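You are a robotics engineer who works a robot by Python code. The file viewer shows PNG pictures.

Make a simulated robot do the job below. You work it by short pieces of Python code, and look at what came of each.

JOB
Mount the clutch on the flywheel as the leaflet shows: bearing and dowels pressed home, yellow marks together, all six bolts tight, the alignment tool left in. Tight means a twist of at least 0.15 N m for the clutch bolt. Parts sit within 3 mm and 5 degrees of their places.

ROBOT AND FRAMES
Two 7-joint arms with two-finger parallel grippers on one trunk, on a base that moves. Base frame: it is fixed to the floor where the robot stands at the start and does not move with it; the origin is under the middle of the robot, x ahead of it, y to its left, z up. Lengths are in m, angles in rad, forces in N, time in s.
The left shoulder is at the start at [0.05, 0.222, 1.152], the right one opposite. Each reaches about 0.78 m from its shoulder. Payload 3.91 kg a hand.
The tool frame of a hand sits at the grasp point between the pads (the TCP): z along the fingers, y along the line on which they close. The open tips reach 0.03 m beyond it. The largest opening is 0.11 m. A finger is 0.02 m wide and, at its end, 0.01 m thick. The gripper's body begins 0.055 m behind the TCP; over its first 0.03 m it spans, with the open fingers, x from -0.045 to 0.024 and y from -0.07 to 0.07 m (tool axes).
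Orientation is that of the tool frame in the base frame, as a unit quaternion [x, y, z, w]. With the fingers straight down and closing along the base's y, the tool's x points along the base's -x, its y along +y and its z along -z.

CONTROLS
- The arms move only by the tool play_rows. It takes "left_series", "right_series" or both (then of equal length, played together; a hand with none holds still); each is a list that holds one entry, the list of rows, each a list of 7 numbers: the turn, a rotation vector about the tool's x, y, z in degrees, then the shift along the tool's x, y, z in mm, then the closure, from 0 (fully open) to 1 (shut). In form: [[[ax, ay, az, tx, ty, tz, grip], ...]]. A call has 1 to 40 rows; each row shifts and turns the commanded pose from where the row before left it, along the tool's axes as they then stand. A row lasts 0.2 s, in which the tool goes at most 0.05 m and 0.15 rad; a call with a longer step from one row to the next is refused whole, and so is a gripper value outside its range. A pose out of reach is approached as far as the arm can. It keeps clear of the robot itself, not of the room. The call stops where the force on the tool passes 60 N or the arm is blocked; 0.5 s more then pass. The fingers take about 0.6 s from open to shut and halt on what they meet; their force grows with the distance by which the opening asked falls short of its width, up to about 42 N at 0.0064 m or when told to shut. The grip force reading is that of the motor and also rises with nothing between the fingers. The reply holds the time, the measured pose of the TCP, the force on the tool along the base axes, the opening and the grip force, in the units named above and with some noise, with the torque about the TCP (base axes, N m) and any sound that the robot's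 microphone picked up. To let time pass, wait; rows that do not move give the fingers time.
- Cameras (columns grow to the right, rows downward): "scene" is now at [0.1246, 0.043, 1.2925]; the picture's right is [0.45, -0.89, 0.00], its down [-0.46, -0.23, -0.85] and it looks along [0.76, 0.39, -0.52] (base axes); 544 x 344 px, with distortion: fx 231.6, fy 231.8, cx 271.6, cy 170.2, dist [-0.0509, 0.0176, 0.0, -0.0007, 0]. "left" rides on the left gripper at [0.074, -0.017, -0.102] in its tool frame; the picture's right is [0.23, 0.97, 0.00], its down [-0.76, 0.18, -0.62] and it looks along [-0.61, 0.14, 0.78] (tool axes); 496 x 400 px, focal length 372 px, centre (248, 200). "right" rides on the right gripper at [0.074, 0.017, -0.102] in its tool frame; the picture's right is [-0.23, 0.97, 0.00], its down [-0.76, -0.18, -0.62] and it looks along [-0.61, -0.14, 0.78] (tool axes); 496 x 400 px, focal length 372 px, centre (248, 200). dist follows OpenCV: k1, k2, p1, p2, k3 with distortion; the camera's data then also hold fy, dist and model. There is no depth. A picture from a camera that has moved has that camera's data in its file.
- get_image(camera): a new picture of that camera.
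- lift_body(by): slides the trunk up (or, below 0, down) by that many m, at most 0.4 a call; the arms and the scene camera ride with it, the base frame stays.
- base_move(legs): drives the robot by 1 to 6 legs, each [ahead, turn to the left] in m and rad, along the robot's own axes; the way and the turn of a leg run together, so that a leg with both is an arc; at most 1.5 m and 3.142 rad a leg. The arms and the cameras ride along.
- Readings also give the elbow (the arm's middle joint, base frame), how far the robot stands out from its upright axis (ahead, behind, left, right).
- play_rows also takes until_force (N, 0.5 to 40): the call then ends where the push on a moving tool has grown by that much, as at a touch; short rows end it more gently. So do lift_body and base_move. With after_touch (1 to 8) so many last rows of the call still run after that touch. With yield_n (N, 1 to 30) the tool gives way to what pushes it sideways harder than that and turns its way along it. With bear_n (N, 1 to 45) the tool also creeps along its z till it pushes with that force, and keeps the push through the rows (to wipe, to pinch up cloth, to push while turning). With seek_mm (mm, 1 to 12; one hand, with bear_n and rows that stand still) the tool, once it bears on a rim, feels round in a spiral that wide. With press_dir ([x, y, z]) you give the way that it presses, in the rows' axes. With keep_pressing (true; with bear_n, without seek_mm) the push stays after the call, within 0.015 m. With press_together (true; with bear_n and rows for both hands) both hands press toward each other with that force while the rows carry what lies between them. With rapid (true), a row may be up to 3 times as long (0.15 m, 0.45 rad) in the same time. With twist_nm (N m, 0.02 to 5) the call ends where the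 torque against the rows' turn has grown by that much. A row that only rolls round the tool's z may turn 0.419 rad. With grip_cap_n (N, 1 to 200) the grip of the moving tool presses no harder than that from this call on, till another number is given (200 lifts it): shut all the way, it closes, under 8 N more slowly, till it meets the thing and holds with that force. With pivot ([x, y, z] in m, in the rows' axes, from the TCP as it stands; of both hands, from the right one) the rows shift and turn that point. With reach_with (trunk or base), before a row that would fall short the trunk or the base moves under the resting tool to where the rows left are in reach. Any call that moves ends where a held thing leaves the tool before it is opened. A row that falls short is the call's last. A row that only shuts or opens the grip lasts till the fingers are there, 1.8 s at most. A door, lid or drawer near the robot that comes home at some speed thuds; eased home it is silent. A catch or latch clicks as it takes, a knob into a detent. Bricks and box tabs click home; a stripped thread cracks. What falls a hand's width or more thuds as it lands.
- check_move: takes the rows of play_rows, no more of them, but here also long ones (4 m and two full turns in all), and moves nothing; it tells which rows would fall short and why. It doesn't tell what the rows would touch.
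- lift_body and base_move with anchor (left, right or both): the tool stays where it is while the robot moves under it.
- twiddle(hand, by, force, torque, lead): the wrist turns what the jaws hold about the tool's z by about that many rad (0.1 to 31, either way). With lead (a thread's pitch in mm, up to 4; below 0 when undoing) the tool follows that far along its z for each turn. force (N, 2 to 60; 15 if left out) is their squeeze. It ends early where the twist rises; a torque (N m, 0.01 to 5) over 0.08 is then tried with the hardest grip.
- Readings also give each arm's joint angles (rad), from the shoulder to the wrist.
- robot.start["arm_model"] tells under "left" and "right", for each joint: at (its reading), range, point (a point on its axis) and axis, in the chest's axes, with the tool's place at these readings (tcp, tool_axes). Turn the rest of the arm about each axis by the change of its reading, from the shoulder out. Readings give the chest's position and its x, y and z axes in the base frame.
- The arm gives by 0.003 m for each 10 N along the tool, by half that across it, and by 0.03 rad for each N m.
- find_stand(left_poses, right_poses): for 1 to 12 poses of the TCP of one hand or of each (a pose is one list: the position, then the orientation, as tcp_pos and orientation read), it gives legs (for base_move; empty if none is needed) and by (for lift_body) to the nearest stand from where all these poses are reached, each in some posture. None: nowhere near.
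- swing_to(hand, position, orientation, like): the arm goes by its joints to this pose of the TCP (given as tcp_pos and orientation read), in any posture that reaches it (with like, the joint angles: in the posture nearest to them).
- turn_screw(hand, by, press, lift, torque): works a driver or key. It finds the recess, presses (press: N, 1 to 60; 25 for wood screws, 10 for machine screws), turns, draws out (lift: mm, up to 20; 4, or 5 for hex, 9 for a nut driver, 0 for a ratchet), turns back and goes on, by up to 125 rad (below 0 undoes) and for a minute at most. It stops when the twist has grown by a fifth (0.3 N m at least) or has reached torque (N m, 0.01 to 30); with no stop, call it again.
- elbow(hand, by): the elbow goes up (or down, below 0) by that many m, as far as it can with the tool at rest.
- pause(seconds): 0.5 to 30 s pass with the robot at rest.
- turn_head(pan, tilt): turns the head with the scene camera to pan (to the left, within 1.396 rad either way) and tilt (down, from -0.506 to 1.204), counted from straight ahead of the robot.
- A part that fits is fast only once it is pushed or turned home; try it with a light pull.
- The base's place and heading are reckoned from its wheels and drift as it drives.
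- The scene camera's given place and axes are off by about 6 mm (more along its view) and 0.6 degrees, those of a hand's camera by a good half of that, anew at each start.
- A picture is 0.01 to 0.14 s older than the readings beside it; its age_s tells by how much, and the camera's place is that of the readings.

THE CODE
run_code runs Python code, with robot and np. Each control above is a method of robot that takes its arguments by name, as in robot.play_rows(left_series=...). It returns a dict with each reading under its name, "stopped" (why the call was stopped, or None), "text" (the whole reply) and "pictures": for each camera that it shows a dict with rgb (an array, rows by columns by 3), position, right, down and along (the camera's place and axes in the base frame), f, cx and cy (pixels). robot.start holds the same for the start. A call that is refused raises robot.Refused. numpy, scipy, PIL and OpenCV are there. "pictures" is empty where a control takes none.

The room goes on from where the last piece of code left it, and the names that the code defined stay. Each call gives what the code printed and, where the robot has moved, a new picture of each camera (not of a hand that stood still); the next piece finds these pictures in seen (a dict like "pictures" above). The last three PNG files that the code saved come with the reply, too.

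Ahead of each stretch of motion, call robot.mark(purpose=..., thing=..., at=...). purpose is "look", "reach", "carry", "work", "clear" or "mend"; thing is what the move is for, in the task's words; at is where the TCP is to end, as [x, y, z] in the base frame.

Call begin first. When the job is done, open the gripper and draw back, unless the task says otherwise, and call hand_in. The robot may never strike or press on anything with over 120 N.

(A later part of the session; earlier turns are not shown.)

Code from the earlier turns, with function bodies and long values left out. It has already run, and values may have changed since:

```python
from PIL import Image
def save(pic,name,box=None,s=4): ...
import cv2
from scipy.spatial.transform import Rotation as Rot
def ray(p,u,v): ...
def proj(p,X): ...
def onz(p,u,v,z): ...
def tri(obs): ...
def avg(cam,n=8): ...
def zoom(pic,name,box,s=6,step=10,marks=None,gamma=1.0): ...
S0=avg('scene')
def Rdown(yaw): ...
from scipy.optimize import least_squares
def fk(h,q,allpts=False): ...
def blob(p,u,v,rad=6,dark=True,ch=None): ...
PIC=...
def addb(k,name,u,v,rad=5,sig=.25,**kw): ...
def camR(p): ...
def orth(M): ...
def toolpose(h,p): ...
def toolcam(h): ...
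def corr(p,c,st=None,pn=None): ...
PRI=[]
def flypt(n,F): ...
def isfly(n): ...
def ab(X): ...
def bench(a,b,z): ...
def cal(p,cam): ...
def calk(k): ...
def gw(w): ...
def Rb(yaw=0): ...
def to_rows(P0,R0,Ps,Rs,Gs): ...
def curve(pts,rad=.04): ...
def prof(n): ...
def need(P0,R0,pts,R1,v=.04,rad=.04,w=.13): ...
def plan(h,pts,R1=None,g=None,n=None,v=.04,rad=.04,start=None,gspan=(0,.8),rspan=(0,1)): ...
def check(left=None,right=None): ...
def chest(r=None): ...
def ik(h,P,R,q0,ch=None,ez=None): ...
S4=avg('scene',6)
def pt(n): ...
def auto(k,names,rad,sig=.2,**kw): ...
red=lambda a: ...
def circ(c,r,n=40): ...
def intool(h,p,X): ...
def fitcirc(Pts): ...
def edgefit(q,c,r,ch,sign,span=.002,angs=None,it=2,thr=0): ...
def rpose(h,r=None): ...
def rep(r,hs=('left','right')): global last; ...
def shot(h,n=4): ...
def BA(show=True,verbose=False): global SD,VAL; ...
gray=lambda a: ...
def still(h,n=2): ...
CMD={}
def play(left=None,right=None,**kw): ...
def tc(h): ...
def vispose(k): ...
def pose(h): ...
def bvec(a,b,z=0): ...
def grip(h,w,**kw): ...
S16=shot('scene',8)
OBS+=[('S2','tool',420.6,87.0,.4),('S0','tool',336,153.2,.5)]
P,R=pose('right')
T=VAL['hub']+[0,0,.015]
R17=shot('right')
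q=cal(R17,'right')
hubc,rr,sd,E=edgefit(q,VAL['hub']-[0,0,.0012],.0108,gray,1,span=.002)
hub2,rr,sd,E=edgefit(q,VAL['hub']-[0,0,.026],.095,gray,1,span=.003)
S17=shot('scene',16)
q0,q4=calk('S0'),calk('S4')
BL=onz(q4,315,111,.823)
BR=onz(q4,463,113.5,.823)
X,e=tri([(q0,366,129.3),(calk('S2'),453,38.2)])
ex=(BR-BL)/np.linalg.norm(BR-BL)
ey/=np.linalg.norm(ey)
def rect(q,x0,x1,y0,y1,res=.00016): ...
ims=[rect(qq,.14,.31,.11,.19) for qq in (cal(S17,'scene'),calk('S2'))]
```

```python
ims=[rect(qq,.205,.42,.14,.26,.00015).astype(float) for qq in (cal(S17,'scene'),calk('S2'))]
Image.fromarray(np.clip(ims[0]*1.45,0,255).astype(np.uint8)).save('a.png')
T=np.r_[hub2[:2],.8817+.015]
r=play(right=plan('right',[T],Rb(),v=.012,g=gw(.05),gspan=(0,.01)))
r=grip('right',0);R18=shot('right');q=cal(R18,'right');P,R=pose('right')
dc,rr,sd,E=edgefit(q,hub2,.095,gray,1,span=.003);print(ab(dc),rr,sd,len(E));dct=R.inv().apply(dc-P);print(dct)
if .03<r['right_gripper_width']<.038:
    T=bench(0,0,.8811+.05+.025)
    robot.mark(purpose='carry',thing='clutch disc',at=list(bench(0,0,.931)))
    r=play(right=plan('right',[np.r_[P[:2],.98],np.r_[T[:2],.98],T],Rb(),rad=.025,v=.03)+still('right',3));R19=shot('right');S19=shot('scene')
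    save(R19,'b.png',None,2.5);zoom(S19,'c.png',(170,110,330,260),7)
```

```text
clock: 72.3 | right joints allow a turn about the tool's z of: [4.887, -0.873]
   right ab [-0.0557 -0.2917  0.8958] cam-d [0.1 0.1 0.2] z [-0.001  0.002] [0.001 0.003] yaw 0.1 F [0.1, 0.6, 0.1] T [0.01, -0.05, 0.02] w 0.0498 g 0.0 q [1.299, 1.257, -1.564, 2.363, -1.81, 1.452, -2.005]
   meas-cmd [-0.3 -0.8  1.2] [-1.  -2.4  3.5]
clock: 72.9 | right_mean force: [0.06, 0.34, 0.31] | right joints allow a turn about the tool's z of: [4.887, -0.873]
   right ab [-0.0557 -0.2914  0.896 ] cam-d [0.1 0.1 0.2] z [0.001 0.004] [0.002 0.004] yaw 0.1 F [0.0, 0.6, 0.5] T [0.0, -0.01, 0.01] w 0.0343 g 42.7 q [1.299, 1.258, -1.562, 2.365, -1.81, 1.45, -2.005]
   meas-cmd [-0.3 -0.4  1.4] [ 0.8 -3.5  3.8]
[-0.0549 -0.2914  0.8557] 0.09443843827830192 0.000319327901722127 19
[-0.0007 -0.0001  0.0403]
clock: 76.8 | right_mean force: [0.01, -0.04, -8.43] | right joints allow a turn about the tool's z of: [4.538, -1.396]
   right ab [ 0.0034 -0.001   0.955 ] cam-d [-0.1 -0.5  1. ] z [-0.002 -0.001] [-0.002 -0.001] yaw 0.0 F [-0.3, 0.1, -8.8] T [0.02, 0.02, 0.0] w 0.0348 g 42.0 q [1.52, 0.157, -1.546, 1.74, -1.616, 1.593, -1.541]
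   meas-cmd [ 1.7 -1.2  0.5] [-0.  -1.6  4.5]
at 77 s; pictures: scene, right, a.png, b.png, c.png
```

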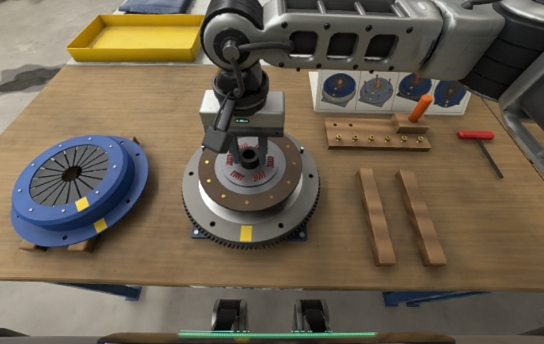

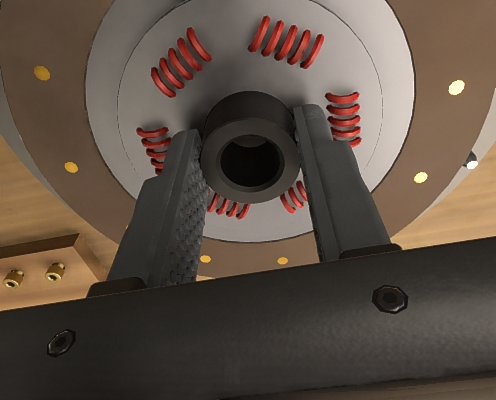

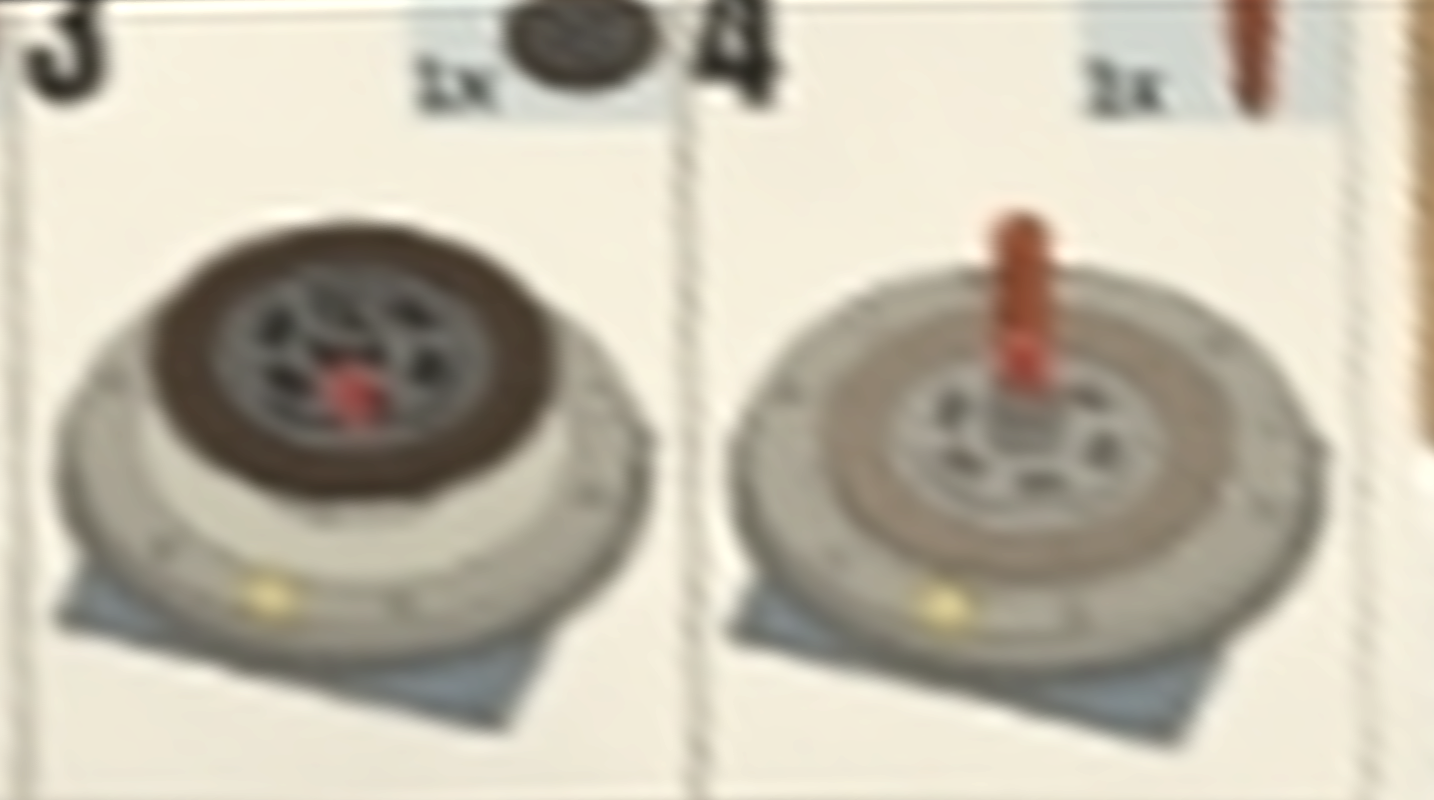

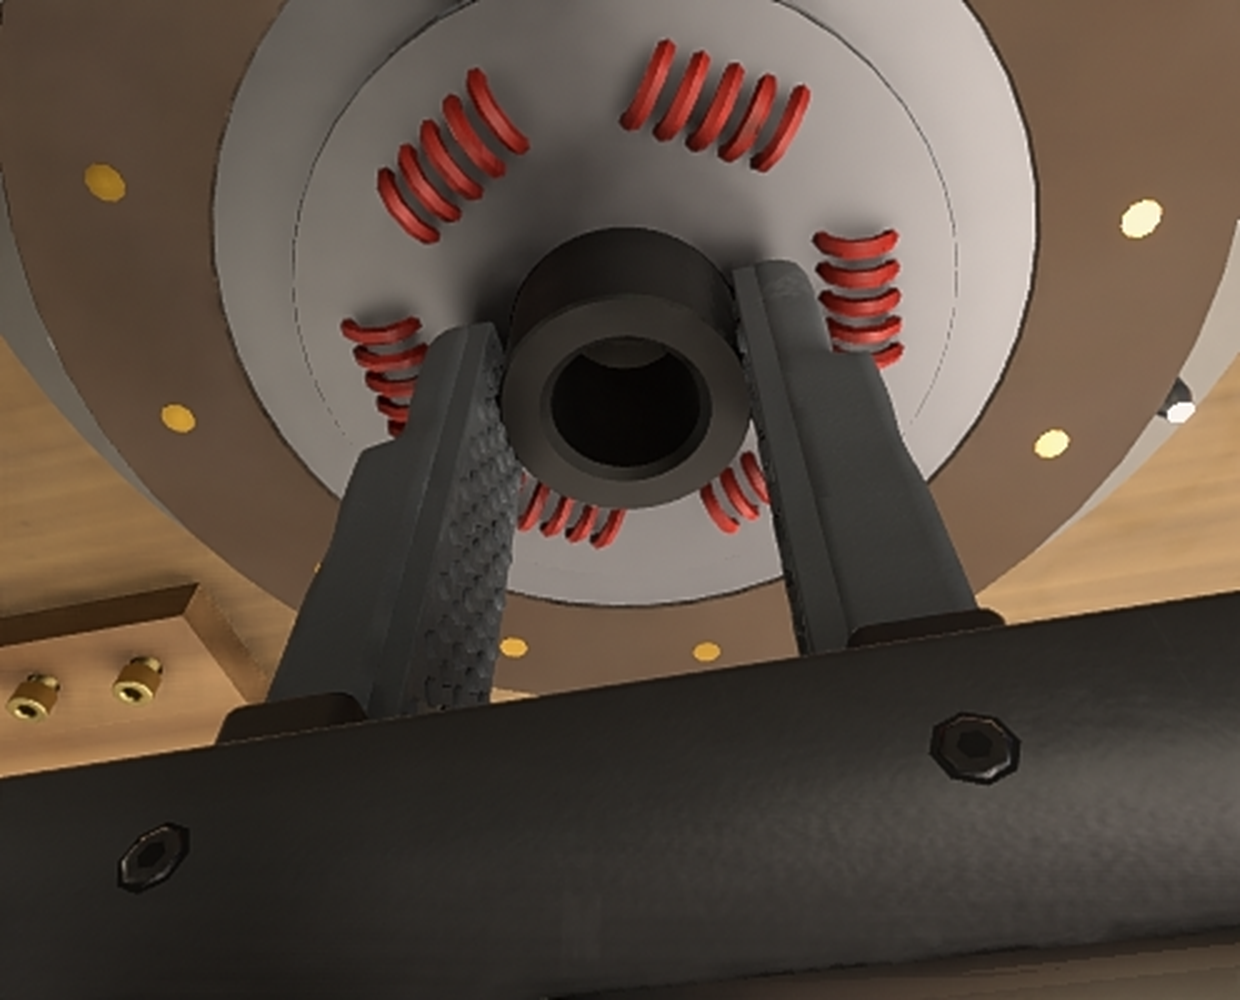

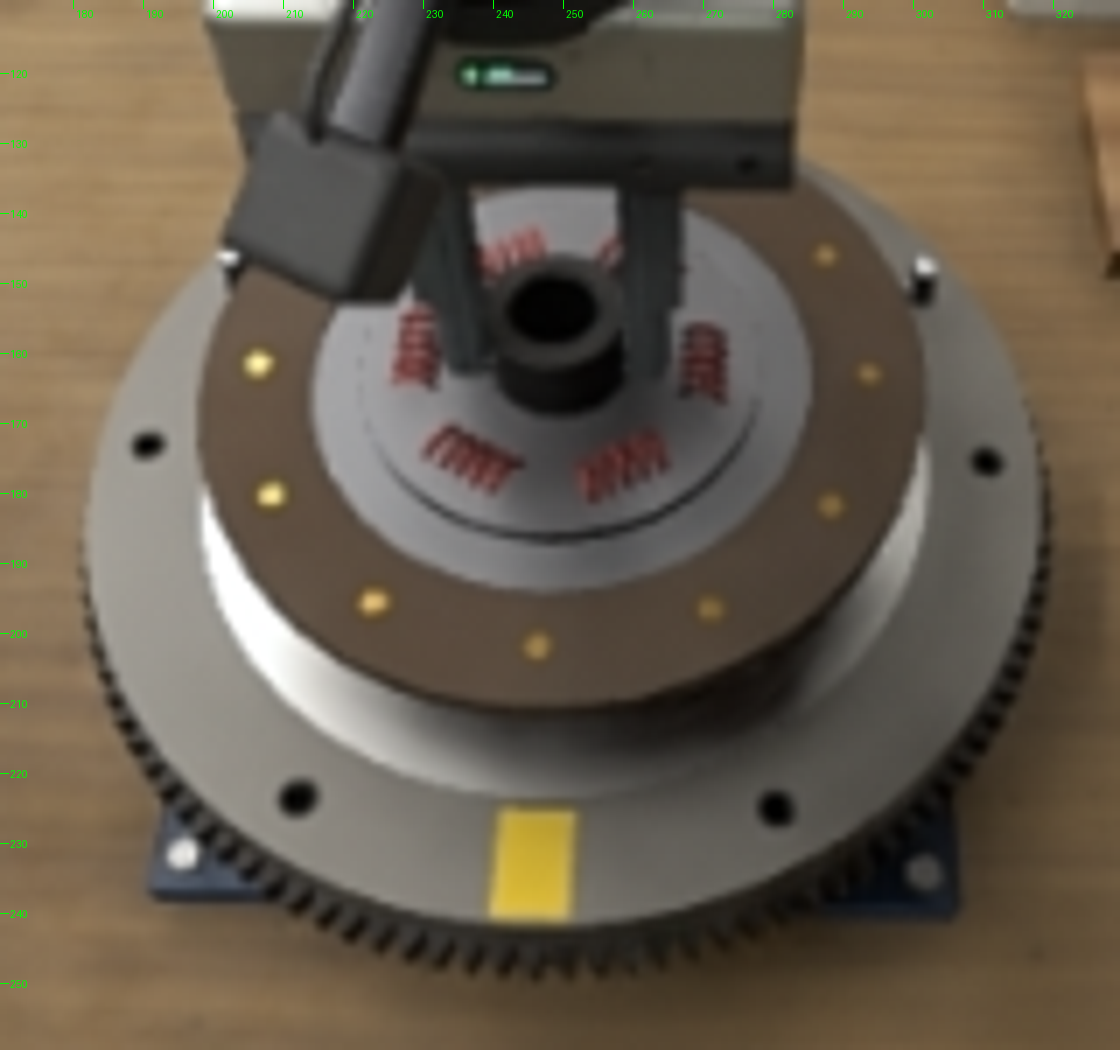

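```python
def refine(q,X,uv,sig=.2,ps=(.001,.002)):
    X=np.array(X);uv=np.array(uv);sg=np.array([ps[0]]*3+[ps[1]]*3)
    s=least_squares(lambda x:np.r_[((proj(corr(q,np.zeros(7),None,x*sg),X)-uv)/sig).ravel(),x],np.zeros(6))
    return corr(q,np.zeros(7),None,s.x*sg),s.x*sg,np.sqrt((s.fun[:-6]**2).mean())*sig
def sceneq(S,names):
    q=cal(S,'scene');X=[pt(n) for n in names];uv=[blob(S,*proj(q,x),4)[0] for x in X];q,d,e=refine(q,X,uv);print('scene refine',d*1000,e);return q
def rivets(q,c,angs,rad):
    uv=[blob(q,*proj(q,c+bvec(.0803*np.cos(a),.0803*np.sin(a))),rad,dark=False,ch=lambda a:a[...,0]+a[...,1]-a[...,2])[0] for a in np.radians(angs)]
    def f(x):
        a=np.radians(angs)+x[3];return (proj(q,np.array([bench(x[0]+.0803*np.cos(t),x[1]+.0803*np.sin(t),x[2]) for t in a]))-uv).ravel()
    s=least_squares(f,np.r_[ab(c),0],x_scale=.001);return s.x,np.sqrt((s.fun**2).mean())
P,R=pose('right');dc=P+R.apply(dct);print(ab(dc))
qs=sceneq(S19,['h90','h-90','h150','h-150']);print(rivets(qs,dc,[90,120,150,180,210,240,270,300],4))
q=cal(R19,'right');print(rivets(q,dc,[90,60,0,-60,-90],14))
(u,v),ar=blob(R19,472,164,9,dark=False,ch=lambda a:a[...,2]);print('dowel',ab(onz(q,u,v,.8811+.0135)),ab(pt('h60')))
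q17=sceneq(S17,['h90','h-90','h150','h-150','h30','h-30'])
for n in ('h60','h-60'):
    (u,v),ar=blob(S17,*proj(q17,pt(n)+[0,0,.0135]),3,dark=False);print([ab(onz(q17,u,v,z)) for z in (.893,.895)])
```

```text
[ 0.0041 -0.0011  0.9147]
scene refine [ 0.2984  0.1032 -0.2095 -0.1147 -0.1837  0.4984] 0.041311813851275136
(array([ 0.0057, -0.0011,  0.9139, -0.0003]), np.float64(0.0846758982110274))
(array([ 0.0036, -0.0014,  0.9148, -0.0035]), np.float64(1.483038349954677))
dowel [0.058  0.1006 0.8946] [0.0582 0.1008 0.8811]
scene refine [ 0.4023  0.1844 -0.3327 -0.083  -0.1991  0.3449] 0.033613394903729
[array([0.0604, 0.1016, 0.893 ]), array([0.0587, 0.1008, 0.895 ])]
[array([ 0.0599, -0.1012,  0.893 ]), array([ 0.0582, -0.1009,  0.895 ])]
at 77 s; pictures: none, as the robot has not moved
```

```python
P,R=pose('right');r=play(right=plan('right',[P+bvec(-.0034,.0007,-.020)],None,v=.008));S20=shot('scene');R20=shot('right')
P,R=pose('right');dc=P+R.apply(dct);print(ab(dc))
qs=sceneq(S20,['h90','h-90','h150','h-150']);print(rivets(qs,dc,[90,120,150,180,210,240,270,300],4))
q=cal(R20,'right');print(rivets(q,dc,[90,60,-60,-90],14))
(u,v),ar=blob(R20,*proj(q,pt('h60')+[0,0,.014]),9,dark=False,ch=lambda a:a[...,2]);print('dowel',ab(onz(q,u,v,.8811+.014)),ab(pt('h60')))
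```

```text
clock: 78.0 | right joints allow a turn about the tool's z of: [4.538, -1.396]
   right ab [-0.0017  0.0004  0.9352] cam-d [-1.   0.3  0.2] z [-0.002 -0.   ] [-0.002 -0.   ] yaw 0.0 F [0.2, -0.5, -7.9] T [0.02, 0.03, -0.01] w 0.0348 g 41.9 q [1.489, 0.15, -1.58, 1.745, -1.655, 1.564, -1.529]
   meas-cmd [ 0.1 -0.6  0.7] [ 0.7 -1.4  4.6]
[-0.001   0.0003  0.8949]
scene refine [ 0.3643  0.2011 -0.3425 -0.043  -0.2352  0.3804] 0.03323494149423582
(array([ 0.0015,  0.0012,  0.8939, -0.0004]), np.float64(0.04427033376910131))
(array([-0.0014, -0.0001,  0.895 , -0.0048]), np.float64(1.6156320477363952))
dowel [0.0566 0.0994 0.8951] [0.0582 0.1008 0.8811]
at 78 s; pictures: scene, right
```

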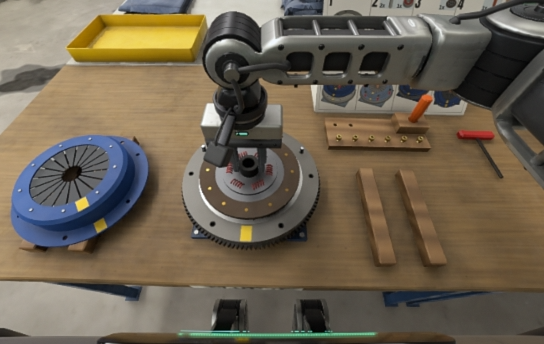

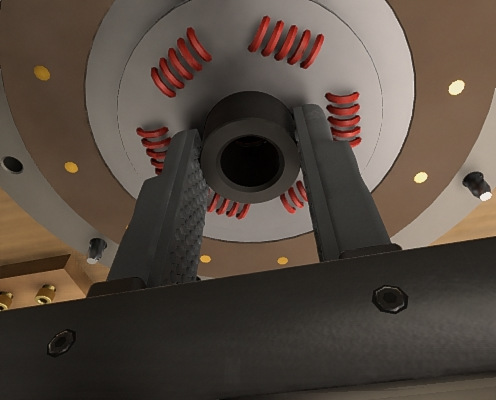

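```python
r=play(right=[[0,0,0,.8,-1.0,2,1.]]+[[0,0,0,0,0,1.5,1.]]*7,until_force=7);S21=shot('scene');R21=shot('right')
P,R=pose('right');dc=P+R.apply(dct);print(ab(dc))
qs=sceneq(S21,['h90','h-90','h150','h-150']);print(rivets(qs,dc,[90,120,150,180,210,240,270,300],4))
q=cal(R21,'right');X=[pt('h60')+[0,0,.014],pt('h-60')+[0,0,.014]]
for x in X:
    (u,v),ar=blob(R21,*proj(q,x),8,dark=False,ch=lambda a:a[...,2]);print('dowel',ab(onz(q,u,v,x[2]))-ab(x))
c,rr,sd,E=edgefit(q,dc,.065,lambda a:a[...,2],-1,span=.003);print(ab(c),rr,sd)
```

```text
clock: 80.1 | right joints allow a turn about the tool's z of: [4.538, -1.396] | stopped in row 8 (right hand): the force on the tool changed by as much as was asked; the commanded pose now lies on the row's line, as far along as the tool got
   right ab [-0.0013 -0.0004  0.9286] cam-d [-0.6  0.2  0.6] z [-0.001  0.002] [-0.     0.002] yaw -0.0 F [-0.5, 0.0, -7.4] T [0.05, -0.01, -0.03] w 0.0348 g 41.4 q [1.478, 0.157, -1.59, 1.751, -1.667, 1.553, -1.529]
[-0.0006 -0.0005  0.8883]
scene refine [ 0.423   0.2325 -0.3904 -0.0554 -0.3028  0.423 ] 0.039003047069954784
(array([ 0.0011, -0.0006,  0.887 , -0.0014]), np.float64(0.04520205453687958))
dowel [-0.0006 -0.0017  0.    ]
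dowel [-0.0017  0.0025  0.    ]
[-0.001  -0.0002  0.8883] 0.06443451223845646 8.441143656312686e-05
at 80 s; pictures: scene, right
```

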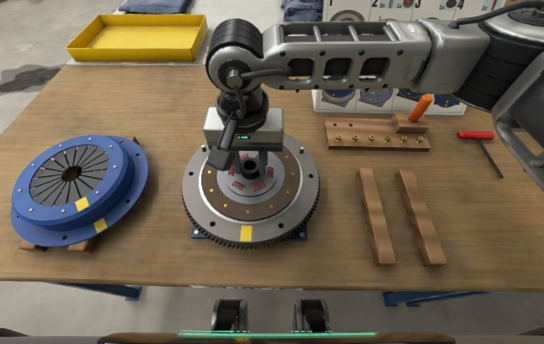

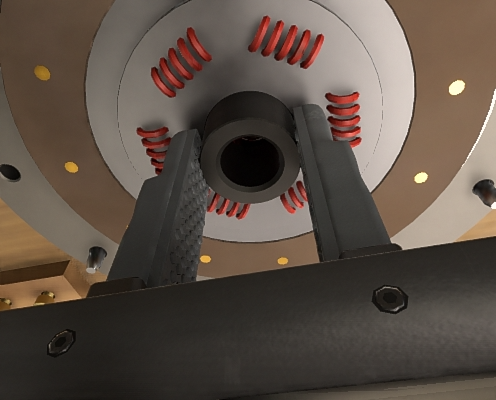

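```python
P,R=pose('right')
robot.mark(purpose='clear',thing='clutch disc',at=list(P+[0,0,.05]))
r=play(right=[[0,0,0,0,0,1.5,1.],[0,0,0,0,0,0,gw(.05)]]);CMD['right']=pose('right');R22=shot('right')
T=VAL['tool']+[0,0,.003]
robot.mark(purpose='reach',thing='alignment tool',at=list(T))
r=play(right=plan('right',[np.r_[P[:2],1.0],np.r_[T[:2],1.005],T+[0,0,.048]],Rb(),rad=.035));R23=shot('right');S23=shot('scene',8)
q=cal(R23,'right');zoom(R23,'a.png',(170,20,330,170),7,marks=proj(q,np.r_[circ(VAL['tool'],.011),circ(VAL['tool']-[0,0,.066],.011)]),gamma=.8)
qs=sceneq(S23,['h90','h-90','h150','h-150','h30']);print(rivets(qs,dc,[0,30,60,90,120,150,180,210,240,270,300,330],4))
```

```text
clock: 80.8 | right joints allow a turn about the tool's z of: [4.538, -1.396]
   right ab [-0.0013 -0.0005  0.9277] cam-d [-0.   0.3  1.2] z [-0.001  0.001] [0.    0.001] yaw -0.3 F [0.3, -0.4, 1.2] T [-0.05, -0.03, 0.01] w 0.0493 g 0.1 q [1.475, 0.152, -1.592, 1.744, -1.67, 1.55, -1.522]
   meas-cmd [-0.  -0.1  0.6] [-0.3 -0.2 -4.9]
clock: 84.3 | right joints allow a turn about the tool's z of: [5.76, -0.175]
   right ab [ 0.1854 -0.3883  0.979 ] cam-d [-0.3 -0.4  0.2] z [-0.001 -0.004] [-0.001 -0.003] yaw 0.2 F [-0.3, -0.3, 0.3] T [0.0, -0.02, 0.0] w 0.0493 g 0.0 q [1.531, 0.845, -1.447, 1.206, -1.632, 1.651, -2.768]
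   meas-cmd [-0.6 -0.5  0. ] [-3.6  1.1  2.7]
scene refine [ 0.342   0.2626 -0.2735 -0.1433 -0.2376  0.2799] 0.039154806401576175
(array([ 0.0015, -0.0004,  0.8865, -0.0002]), np.float64(0.042326002886078365))
at 84 s; pictures: scene, right, a.png
```

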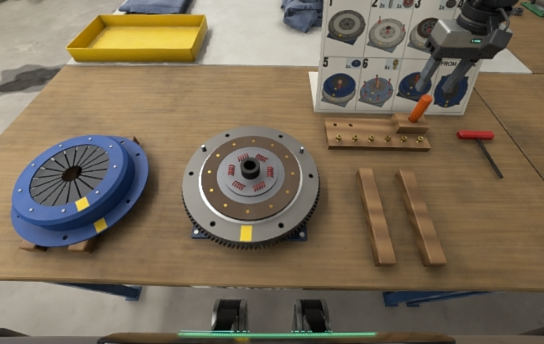

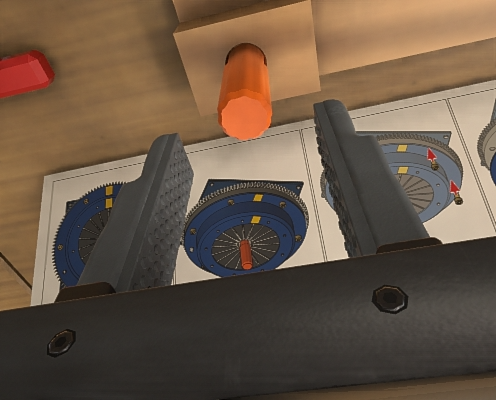

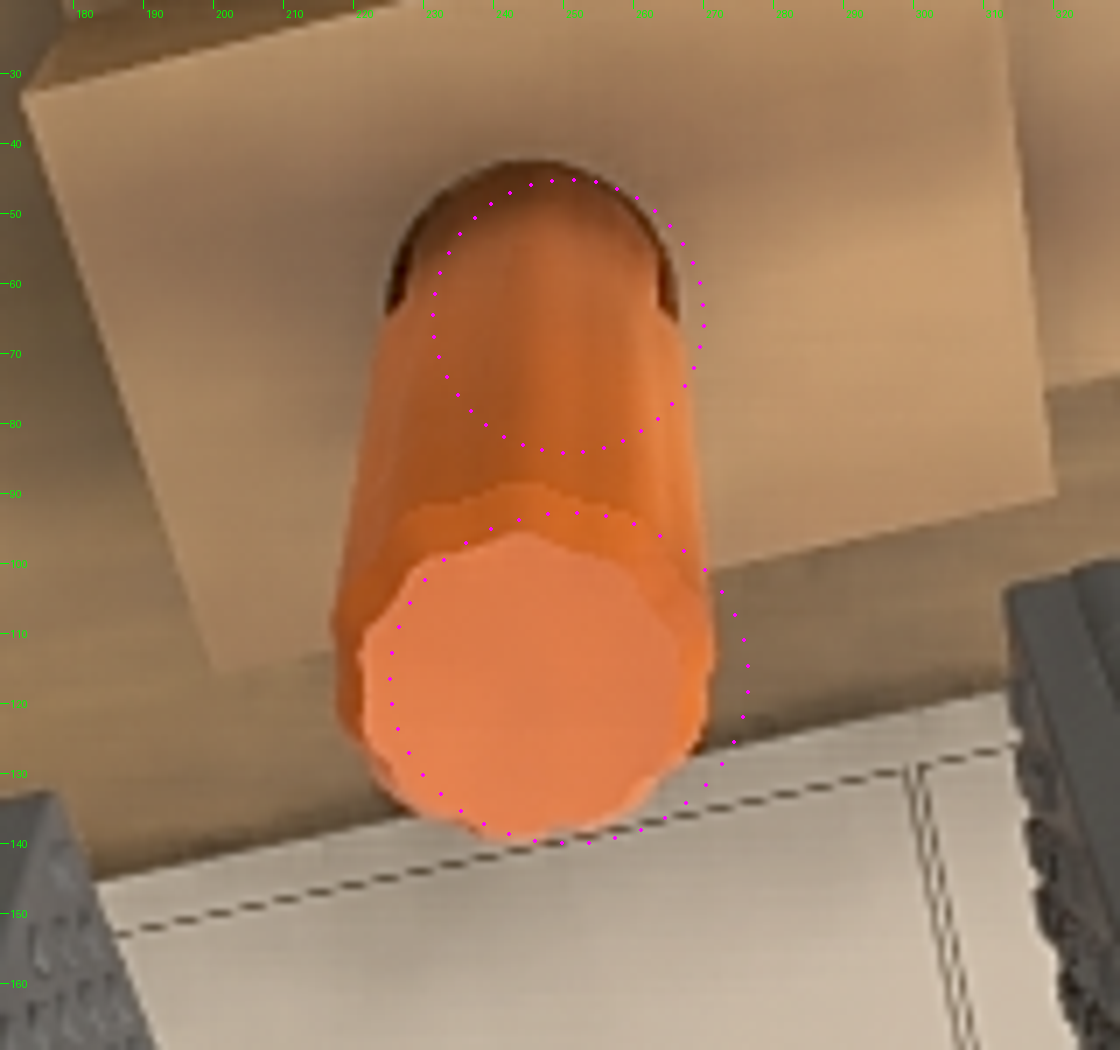

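```python
PIC['R23']=(R23,'right',2);OBS+=[('R23','tool',244.3,117.8,.5),('S4','tool',426.7,96.7,.4)];BA(['tool','F'])
T=VAL['tool']+[0,0,.003]
r=play(right=plan('right',[T+[0,0,.03],T],Rb(),v=.015))
r=grip('right',0);R24=shot('right');P,R=pose('right');Pg=P.copy()
if .018<r['right_gripper_width']<.026:
    robot.mark(purpose='carry',thing='alignment tool',at=list(bench(0,0,.978)))
    r=play(right=plan('right',[np.r_[P[:2],1.05],bench(0,0,1.05),bench(0,0,1.04)],Rb(),rad=.04,v=.03));R25=shot('right');S25=shot('scene',8)
    zoom(R24,'a.png',(170,60,330,230),6);zoom(R25,'b.png',(170,20,330,230),5);zoom(S25,'c.png',(200,60,300,200),8)
```

```text
cost 16.4546696888665
F [0.5941 0.4948 0.8805 0.1167 0.2618] [0.5 0.5 1.3 0.4 1.5] 
tool [0.8755 0.1664 0.9268] [1.2 0.7 1.5] [ 0.1868 -0.3901  0.9268]
clock: 86.1 | right joints allow a turn about the tool's z of: [5.76, -0.175]
   right ab [ 0.1884 -0.3881  0.9278] cam-d [-0.2 -0.4  0.3] z [ 0.001 -0.004] [ 0.002 -0.004] yaw 0.1 F [-0.7, 1.0, -0.1] T [-0.02, 0.01, -0.02] w 0.0493 g 0.1 q [1.438, 0.834, -1.466, 1.18, -1.658, 1.546, -2.782]
   meas-cmd [ 1.   1.3 -2. ] [-7.8  0.1  4.7]
clock: 86.8 | right_mean force: [0.08, -0.13, -0.1] | right joints allow a turn about the tool's z of: [5.76, -0.175]
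   right ab [ 0.1881 -0.3883  0.9279] cam-d [-0.5 -0.5  0.4] z [ 0.001 -0.003] [ 0.001 -0.003] yaw -0.2 F [-0.4, 0.2, 0.3] T [0.0, 0.0, 0.01] w 0.0227 g 41.5 q [1.438, 0.834, -1.466, 1.18, -1.66, 1.546, -2.777]
   meas-cmd [ 0.7  1.2 -1.9] [-6.3  0.3  0. ]
clock: 91.5 | right joints allow a turn about the tool's z of: [5.061, -1.396]
   right ab [-0.0027 -0.002   1.0425] cam-d [-0.5  0.7  0.3] z [0.002 0.   ] [0.001 0.001] yaw -0.1 F [1.2, -0.6, -0.2] T [-0.01, 0.03, 0.0] w 0.0227 g 42.0 q [1.681, 0.148, -1.428, 1.728, -1.44, 1.709, -1.522]
   meas-cmd [-1.8 -0.1 -1.3] [-5.9 -1.2 -1.7]
at 91 s; pictures: scene, right, a.png, b.png, c.png
```

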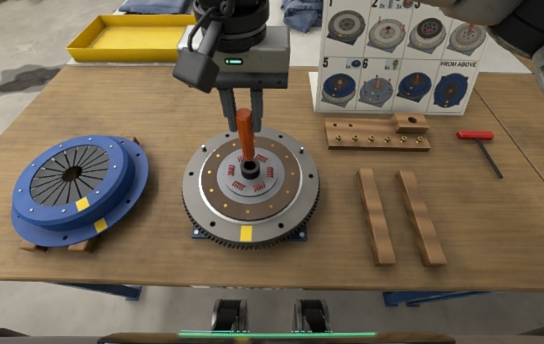

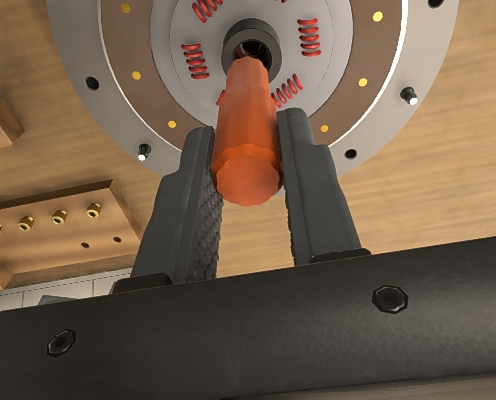

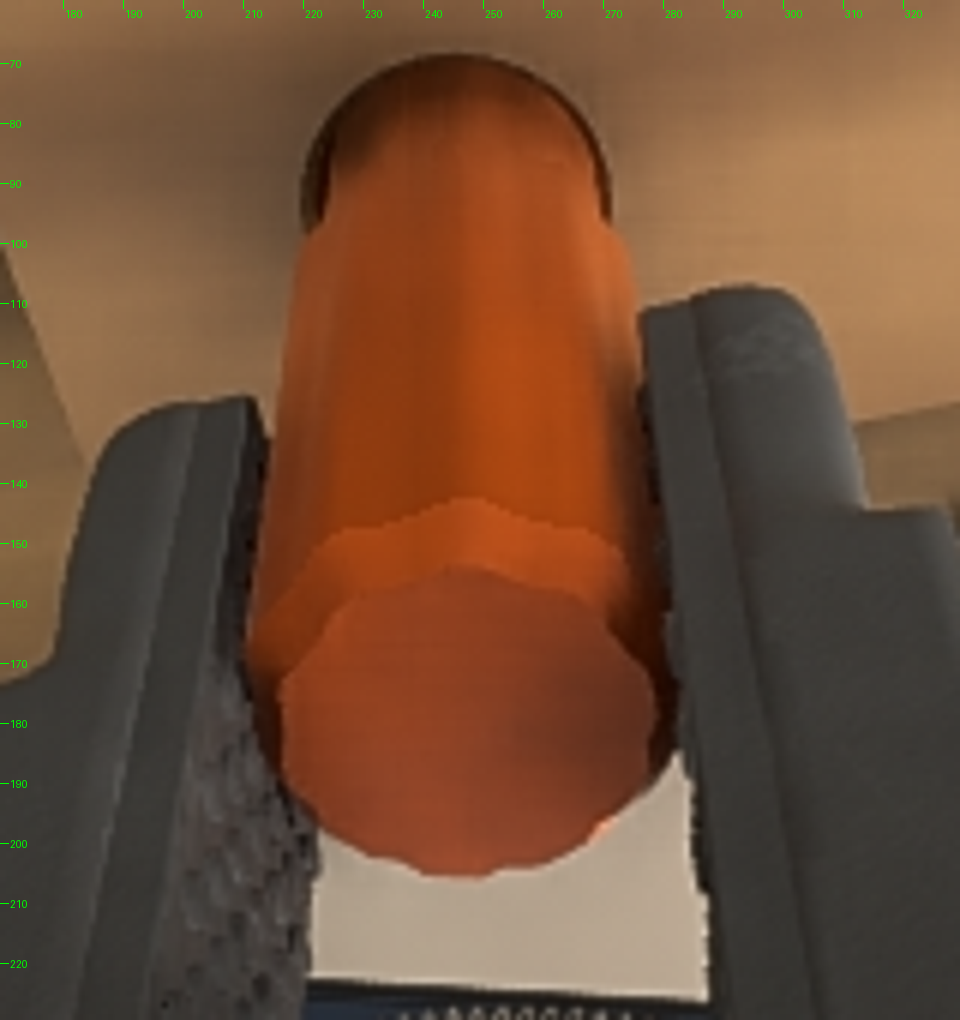

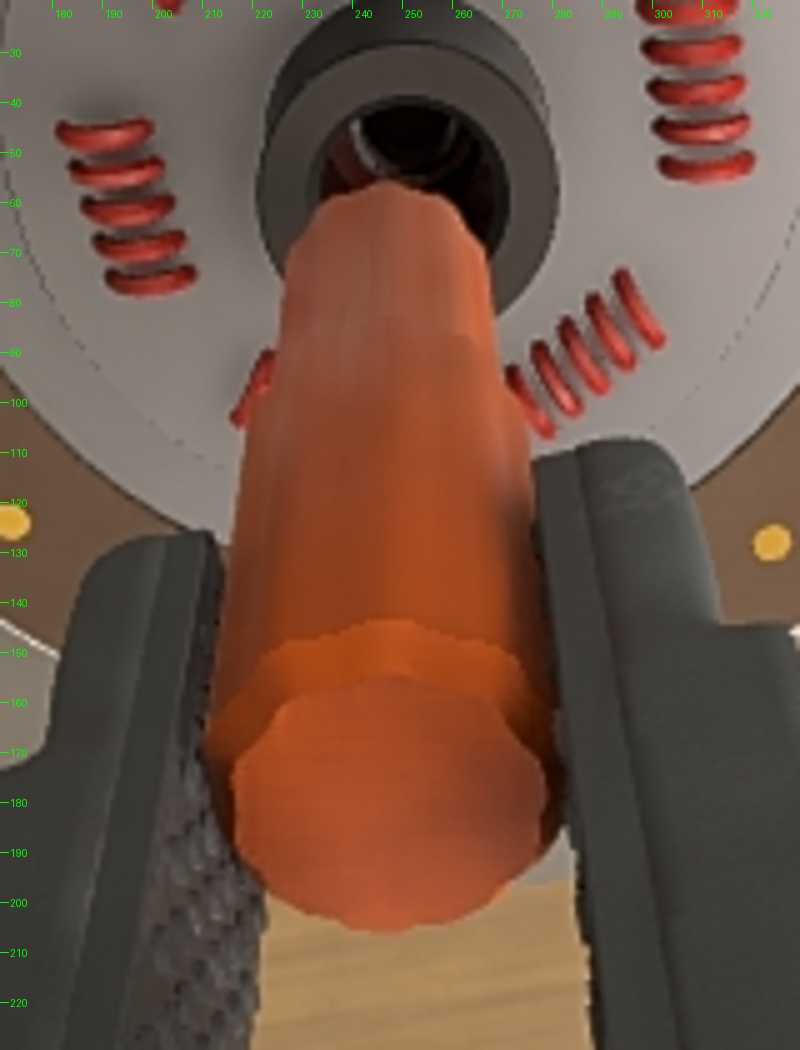

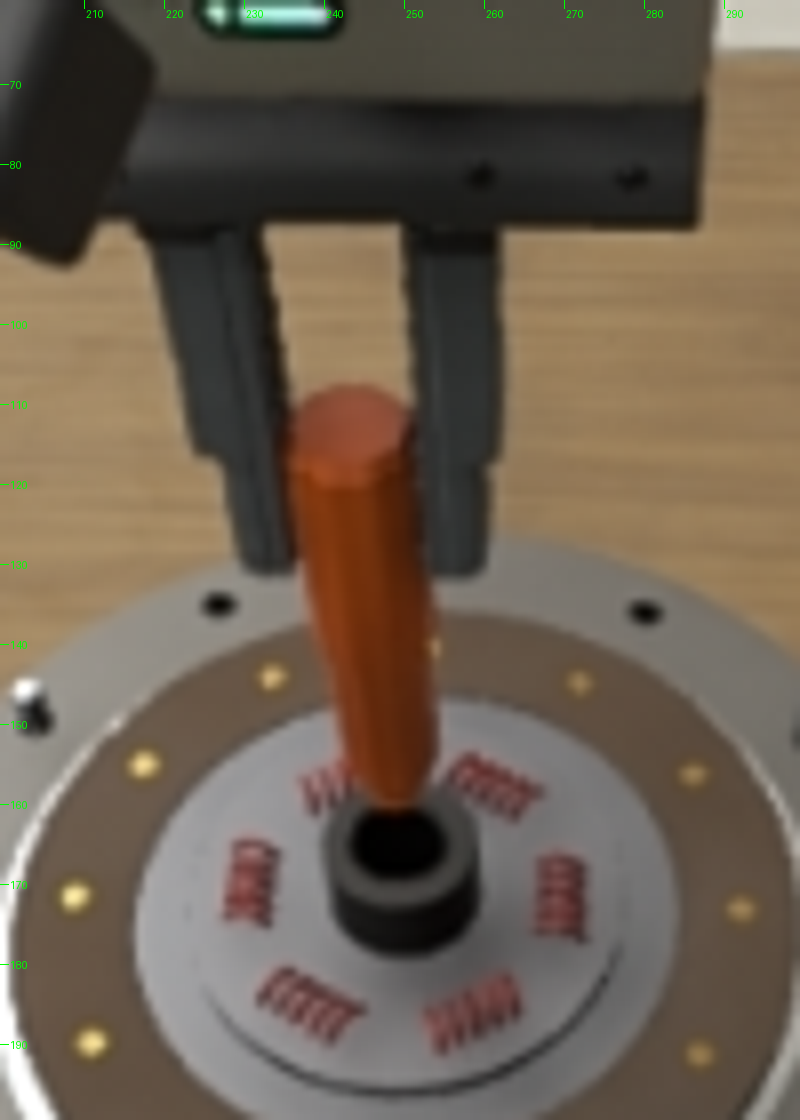

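```python
PIC['R25']=(R25,'right',2);auto('R25',['h-90','h30'],13,sig=.3)
for n in ('h60','h-60'):
    VAL['top'+n]=pt(n)+[0,0,.014];auto('R25',['top'+n],6,sig=.3,dark=False,ch=lambda a:a[...,2])
    PRI.append(lambda V,n=n:(V['top'+n]-flypt(n,V['F'])-[0,0,.014])/np.array([.0001,.0001,.0004]))
PRI.append(lambda V:(V['F'][2]-.8807)/.0007)
BA(['F','nR25','cright']);zf=VAL['F'][2]
t=tc('right');a1=onz(t,247.2,180.8,.001);a2=onz(t,245.6,93,.066);print(a1,a2)
for L in(.085,.09,.095,.1):print(L,proj(t,circ(a1+(a2-a1)*L/.065,.01))[:,1].min())
P,R=vispose('R25');q=calk('R25');print('tcp',ab(P),'top',ab(P+R.apply(a1)),'tip',ab(P+R.apply(a1+(a2-a1)*.103/.065)))
print(rivets(q,bench(0,0,zf+.007),[90,60,30,-30,-60,-90],9))
c,rr,sd,E=edgefit(q,bench(0,0,zf+.033),.0108,gray,1,span=.0015,angs=np.arange(80,290,6));print(ab(c),rr,sd)
qs=sceneq(S25,['h90','h-90','h150','h-150','h30','h-30'])
zoom(S25,'a.png',(225,100,275,185),12,marks=proj(qs,np.r_[circ(P+R.apply(a1),.01),circ(P+R.apply(a1+(a2-a1)*.088/.065),.01),circ(P+R.apply(a1+(a2-a1)*.103/.065),.006),circ(bench(0,0,zf+.033),.018)]))
zoom(R25,'b.png',(215,15,290,90),12,marks=proj(q,np.r_[circ(bench(0,0,zf+.001),.006),circ(bench(0,0,zf+.033),.018)]),gamma=.6)
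```

```text
R25 h-90 92.0 82.9 d -0.4 -0.2 area 122
R25 h30 350.5 153.5 d -0.0 -0.7 area 83
R25 toph60 413.2 100.9 d -0.5 -0.5 area 37
R25 toph-60 141.1 157.2 d -0.3 -0.4 area 29
cost 17.330895865385397
cright [ 0.0001 -0.0002  0.0071 -0.0011 -0.0007 -0.0017  0.0003] [0.3 0.4 0.7 2.  1.9 1.2 2.2] 
nR25 [ 0.0001  0.0001  0.0001  0.0004 -0.0004 -0.0005] [0.5 0.5 0.4 1.5 1.5 1.3] 
F [0.5941 0.4947 0.8806 0.1167 0.262 ] [0.5 0.4 0.6 0.3 1.4] 
[ 0.0019 -0.0002  0.001 ] [ 0.0044 -0.0006  0.066 ]
0.085 54.78728716121071
0.09 51.14609643646054
0.095 47.654209733842634
0.1 44.302628411887355
tcp [-0.0025 -0.0018  1.0426] top [-0.0044 -0.002   1.0416] tip [-0.0081 -0.0026  0.9386]
(array([ 0.0004, -0.0006,  0.8876,  0.0096]), np.float64(2.104275451935814))
[-0.0012 -0.0002  0.9136] 0.011194592492176863 0.000415204255936723
scene refine [ 0.3732  0.2764 -0.5487 -0.0584 -0.1994  0.3552] 0.048114456669777754
at 91 s; pictures: a.png, b.png
```

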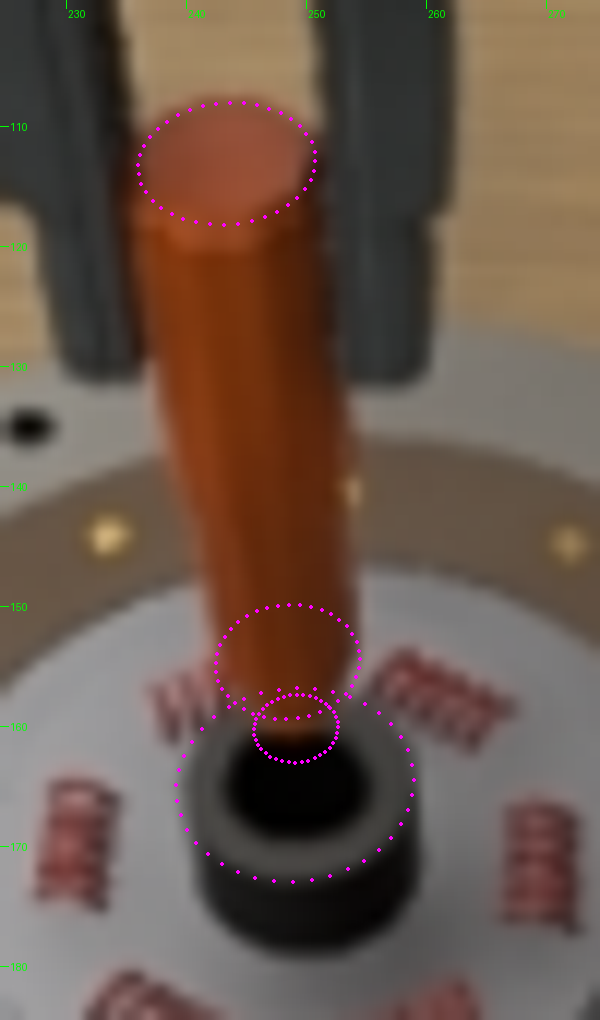

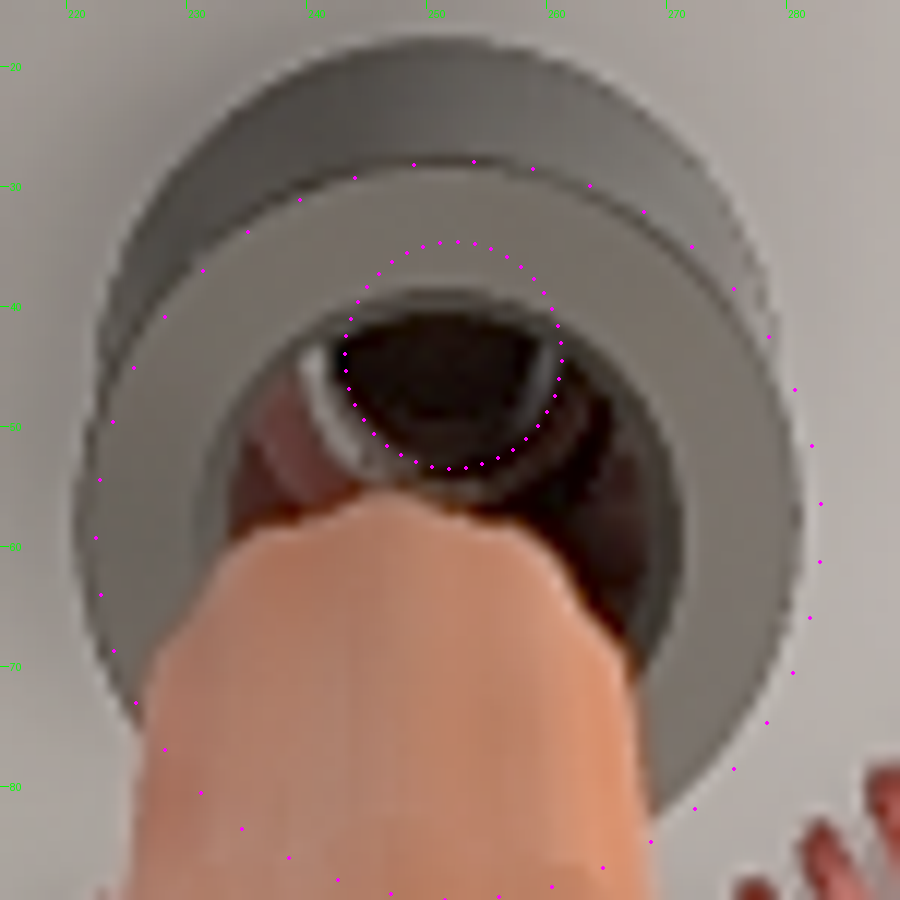

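```python
q23=calk('R23');q4=calk('S4')
for a,b in [((172.5,33),(429,127)),((320.5,90),(394.3,111.7))]:
    X,e=tri([(q23,*a),(q4,*b)]);print(ab(X),e)
(u,v),ar=blob(S25,411.5,119,8);X,e=tri([(q23,245.6,63.5),(qs,u,v)]);print(ab(X),e)
for z in (.857,.86,.862): print(z,ab(onz(q23,245.6,63.5,z)),ab(onz(q23,172.5,33,z)),ab(onz(q23,320.5,90,z)),onz(t,245.6,93,.9279-z))
```

```text
[ 0.1614 -0.4256  0.8577] [0.09, 0.09]
[ 0.2098 -0.3502  0.861 ] [0.68, 0.68]
[ 0.186  -0.3901  0.8587] [0.18, 0.18]
0.857 [ 0.1867 -0.3901  0.857 ] [ 0.1615 -0.4258  0.857 ] [ 0.2122 -0.3494  0.857 ] [ 0.0024 -0.0011  0.0709]
0.86 [ 0.1857 -0.3899  0.86  ] [ 0.1609 -0.4251  0.86  ] [ 0.2109 -0.3497  0.86  ] [ 0.0036 -0.0008  0.0679]
0.862 [ 0.1851 -0.3897  0.862 ] [ 0.1604 -0.4246  0.862 ] [ 0.21   -0.3499  0.862 ] [ 0.0044 -0.0006  0.0659]
at 91 s; pictures: none, as the robot has not moved
```

```python
tipt=np.array([.0028,-.0014,.104])
P,R=pose('right');r=play(right=plan('right',[P+bvec(.0046,.0026,-.015),P+bvec(.0046,.0026,-.036)],None,v=.009));R26=shot('right')
def handq(p,h,holes=(),dowels=(),rad=14):
    q=cal(p,h);X=[];uv=[]
    for n in holes: X.append(pt(n));uv.append(blob(p,*proj(q,X[-1]),rad)[0])
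    for n in dowels: X.append(pt(n)+[0,0,.014]);uv.append(blob(p,*proj(q,X[-1]),7,dark=False,ch=lambda a:a[...,2])[0])
    q,d,e=refine(q,X,uv,.3,(.0008,.002));print('hand refine',d*1000,e);t=tc(h);Rt=camR(q)@camR(t).T
    return q,q['position']-Rt@t['position'],Rot.from_matrix(Rt)
q,P,R=handq(R26,'right',['h-90','h30'],['h60','h-60']);print('tip',ab(P+R.apply(tipt)))
zoom(R26,'a.png',(205,20,295,110),10,gamma=.6,marks=proj(q,circ(bench(0,0,zf+.033),.018)))
```

```text
clock: 93.4 | right joints allow a turn about the tool's z of: [4.538, -1.396]
   right ab [0.0035 0.0007 1.0073] cam-d [-0.5 -0.1  0.2] z [0.002 0.002] [0.001 0.001] yaw -0.1 F [1.5, -0.6, -0.6] T [-0.03, 0.03, 0.02] w 0.0227 g 42.2 q [1.623, 0.148, -1.484, 1.724, -1.508, 1.656, -1.538]
   meas-cmd [-0.3 -0.4 -0.6] [-4.5 -1.2 -2.3]
hand refine [-0.0997 -0.2445  0.8971 -0.4566 -0.9002 -0.0527] 0.12976892930170217
tip [ 0.0009 -0.0009  0.9042]
at 93 s; pictures: scene, right, a.png
```

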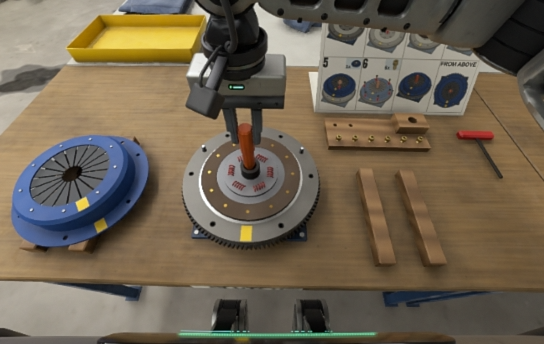

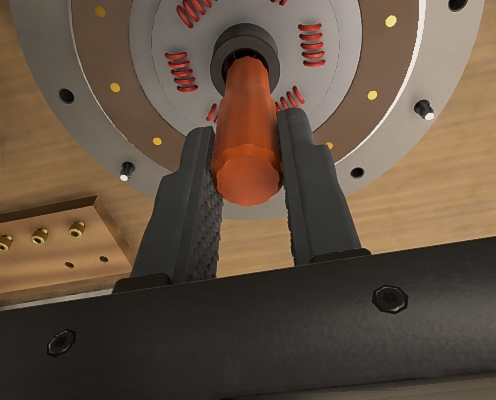

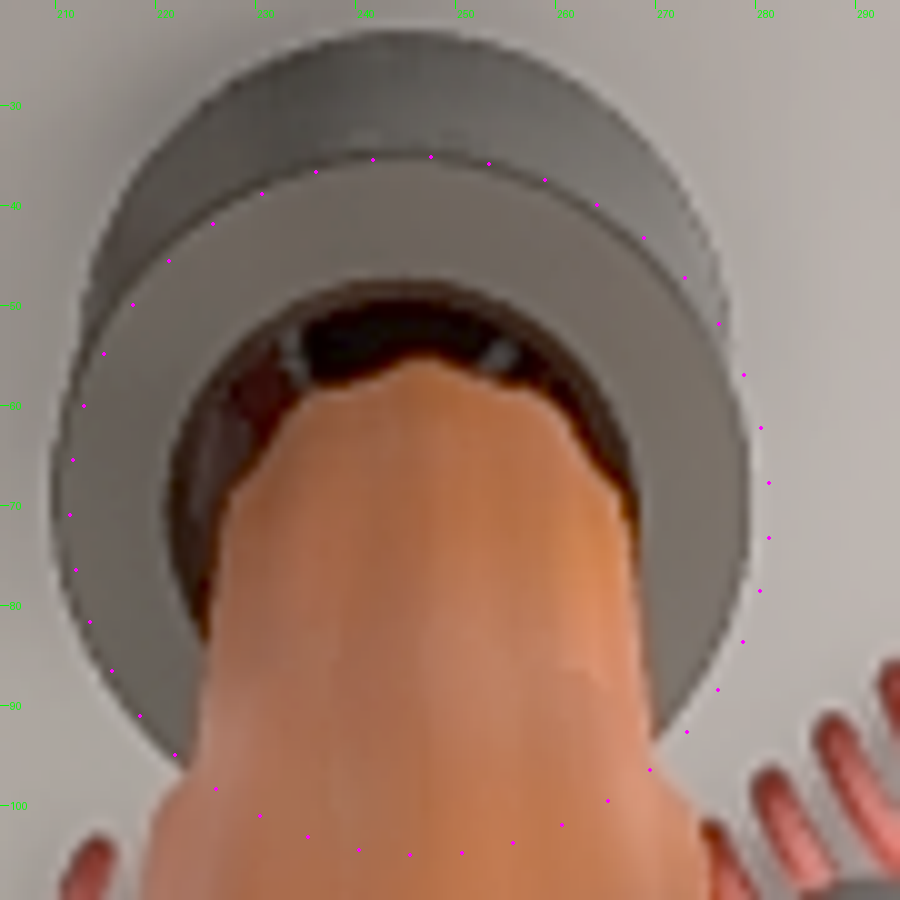

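```python
robot.mark(purpose='work',thing='alignment tool, into hub and bearing',at=list(bench(0.002,0,.976)))
r=play(right=[[0,0,0,.5,-.4,4,1.]]+[[0,0,0,0,0,4,1.]]*4,until_force=6)
r=play(right=still('right',3),bear_n=14,seek_mm=3)
R27=shot('right');S27=shot('scene');q,P,R=handq(R27,'right',['h-90'],['h60','h-60'],16);print('tip',ab(P+R.apply(tipt)))
zoom(R27,'a.png',(180,40,320,220),6,gamma=.6,marks=proj(q,circ(bench(0,0,zf+.033),.018)))
zoom(S27,'b.png',(210,100,290,200),9)
```

```text
clock: 94.7 | right joints allow a turn about the tool's z of: [4.538, -1.396]
   right ab [0.003  0.0008 0.9868] cam-d [-0.2  0.4 -0.3] z [ 0.002 -0.004] [ 0.001 -0.003] yaw -0.1 F [0.2, -0.8, -0.3] T [-0.17, -0.02, 0.0] w 0.0227 g 41.9 q [1.59, 0.148, -1.515, 1.731, -1.543, 1.628, -1.534]
   meas-cmd [-0.3  0.1 -1. ] [-9.9 -1.4 -1.4]
clock: 112.4 | right_mean force: [1.0, -0.91, 7.2] | right joints allow a turn about the tool's z of: [4.538, -1.396] | the right tool went since the first touch: [-0.0011, -0.0032, 0.0]
   right ab [ 0.0007 -0.0029  0.9766] cam-d [-1.2  0.1  0.6] z [0.001 0.023] [0.002 0.023] yaw -0.4 F [0.0, 4.5, 7.3] T [0.36, -0.02, 0.01] w 0.0227 g 42.1 q [1.566, 0.176, -1.525, 1.77, -1.574, 1.595, -1.52]
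hand refine [-0.3042  0.2903  1.0297 -0.3839 -0.9125  1.8607] 0.12593669123682072
tip [-0.0014 -0.0017  0.8736]
at 112 s; pictures: scene, right, a.png, b.png
```

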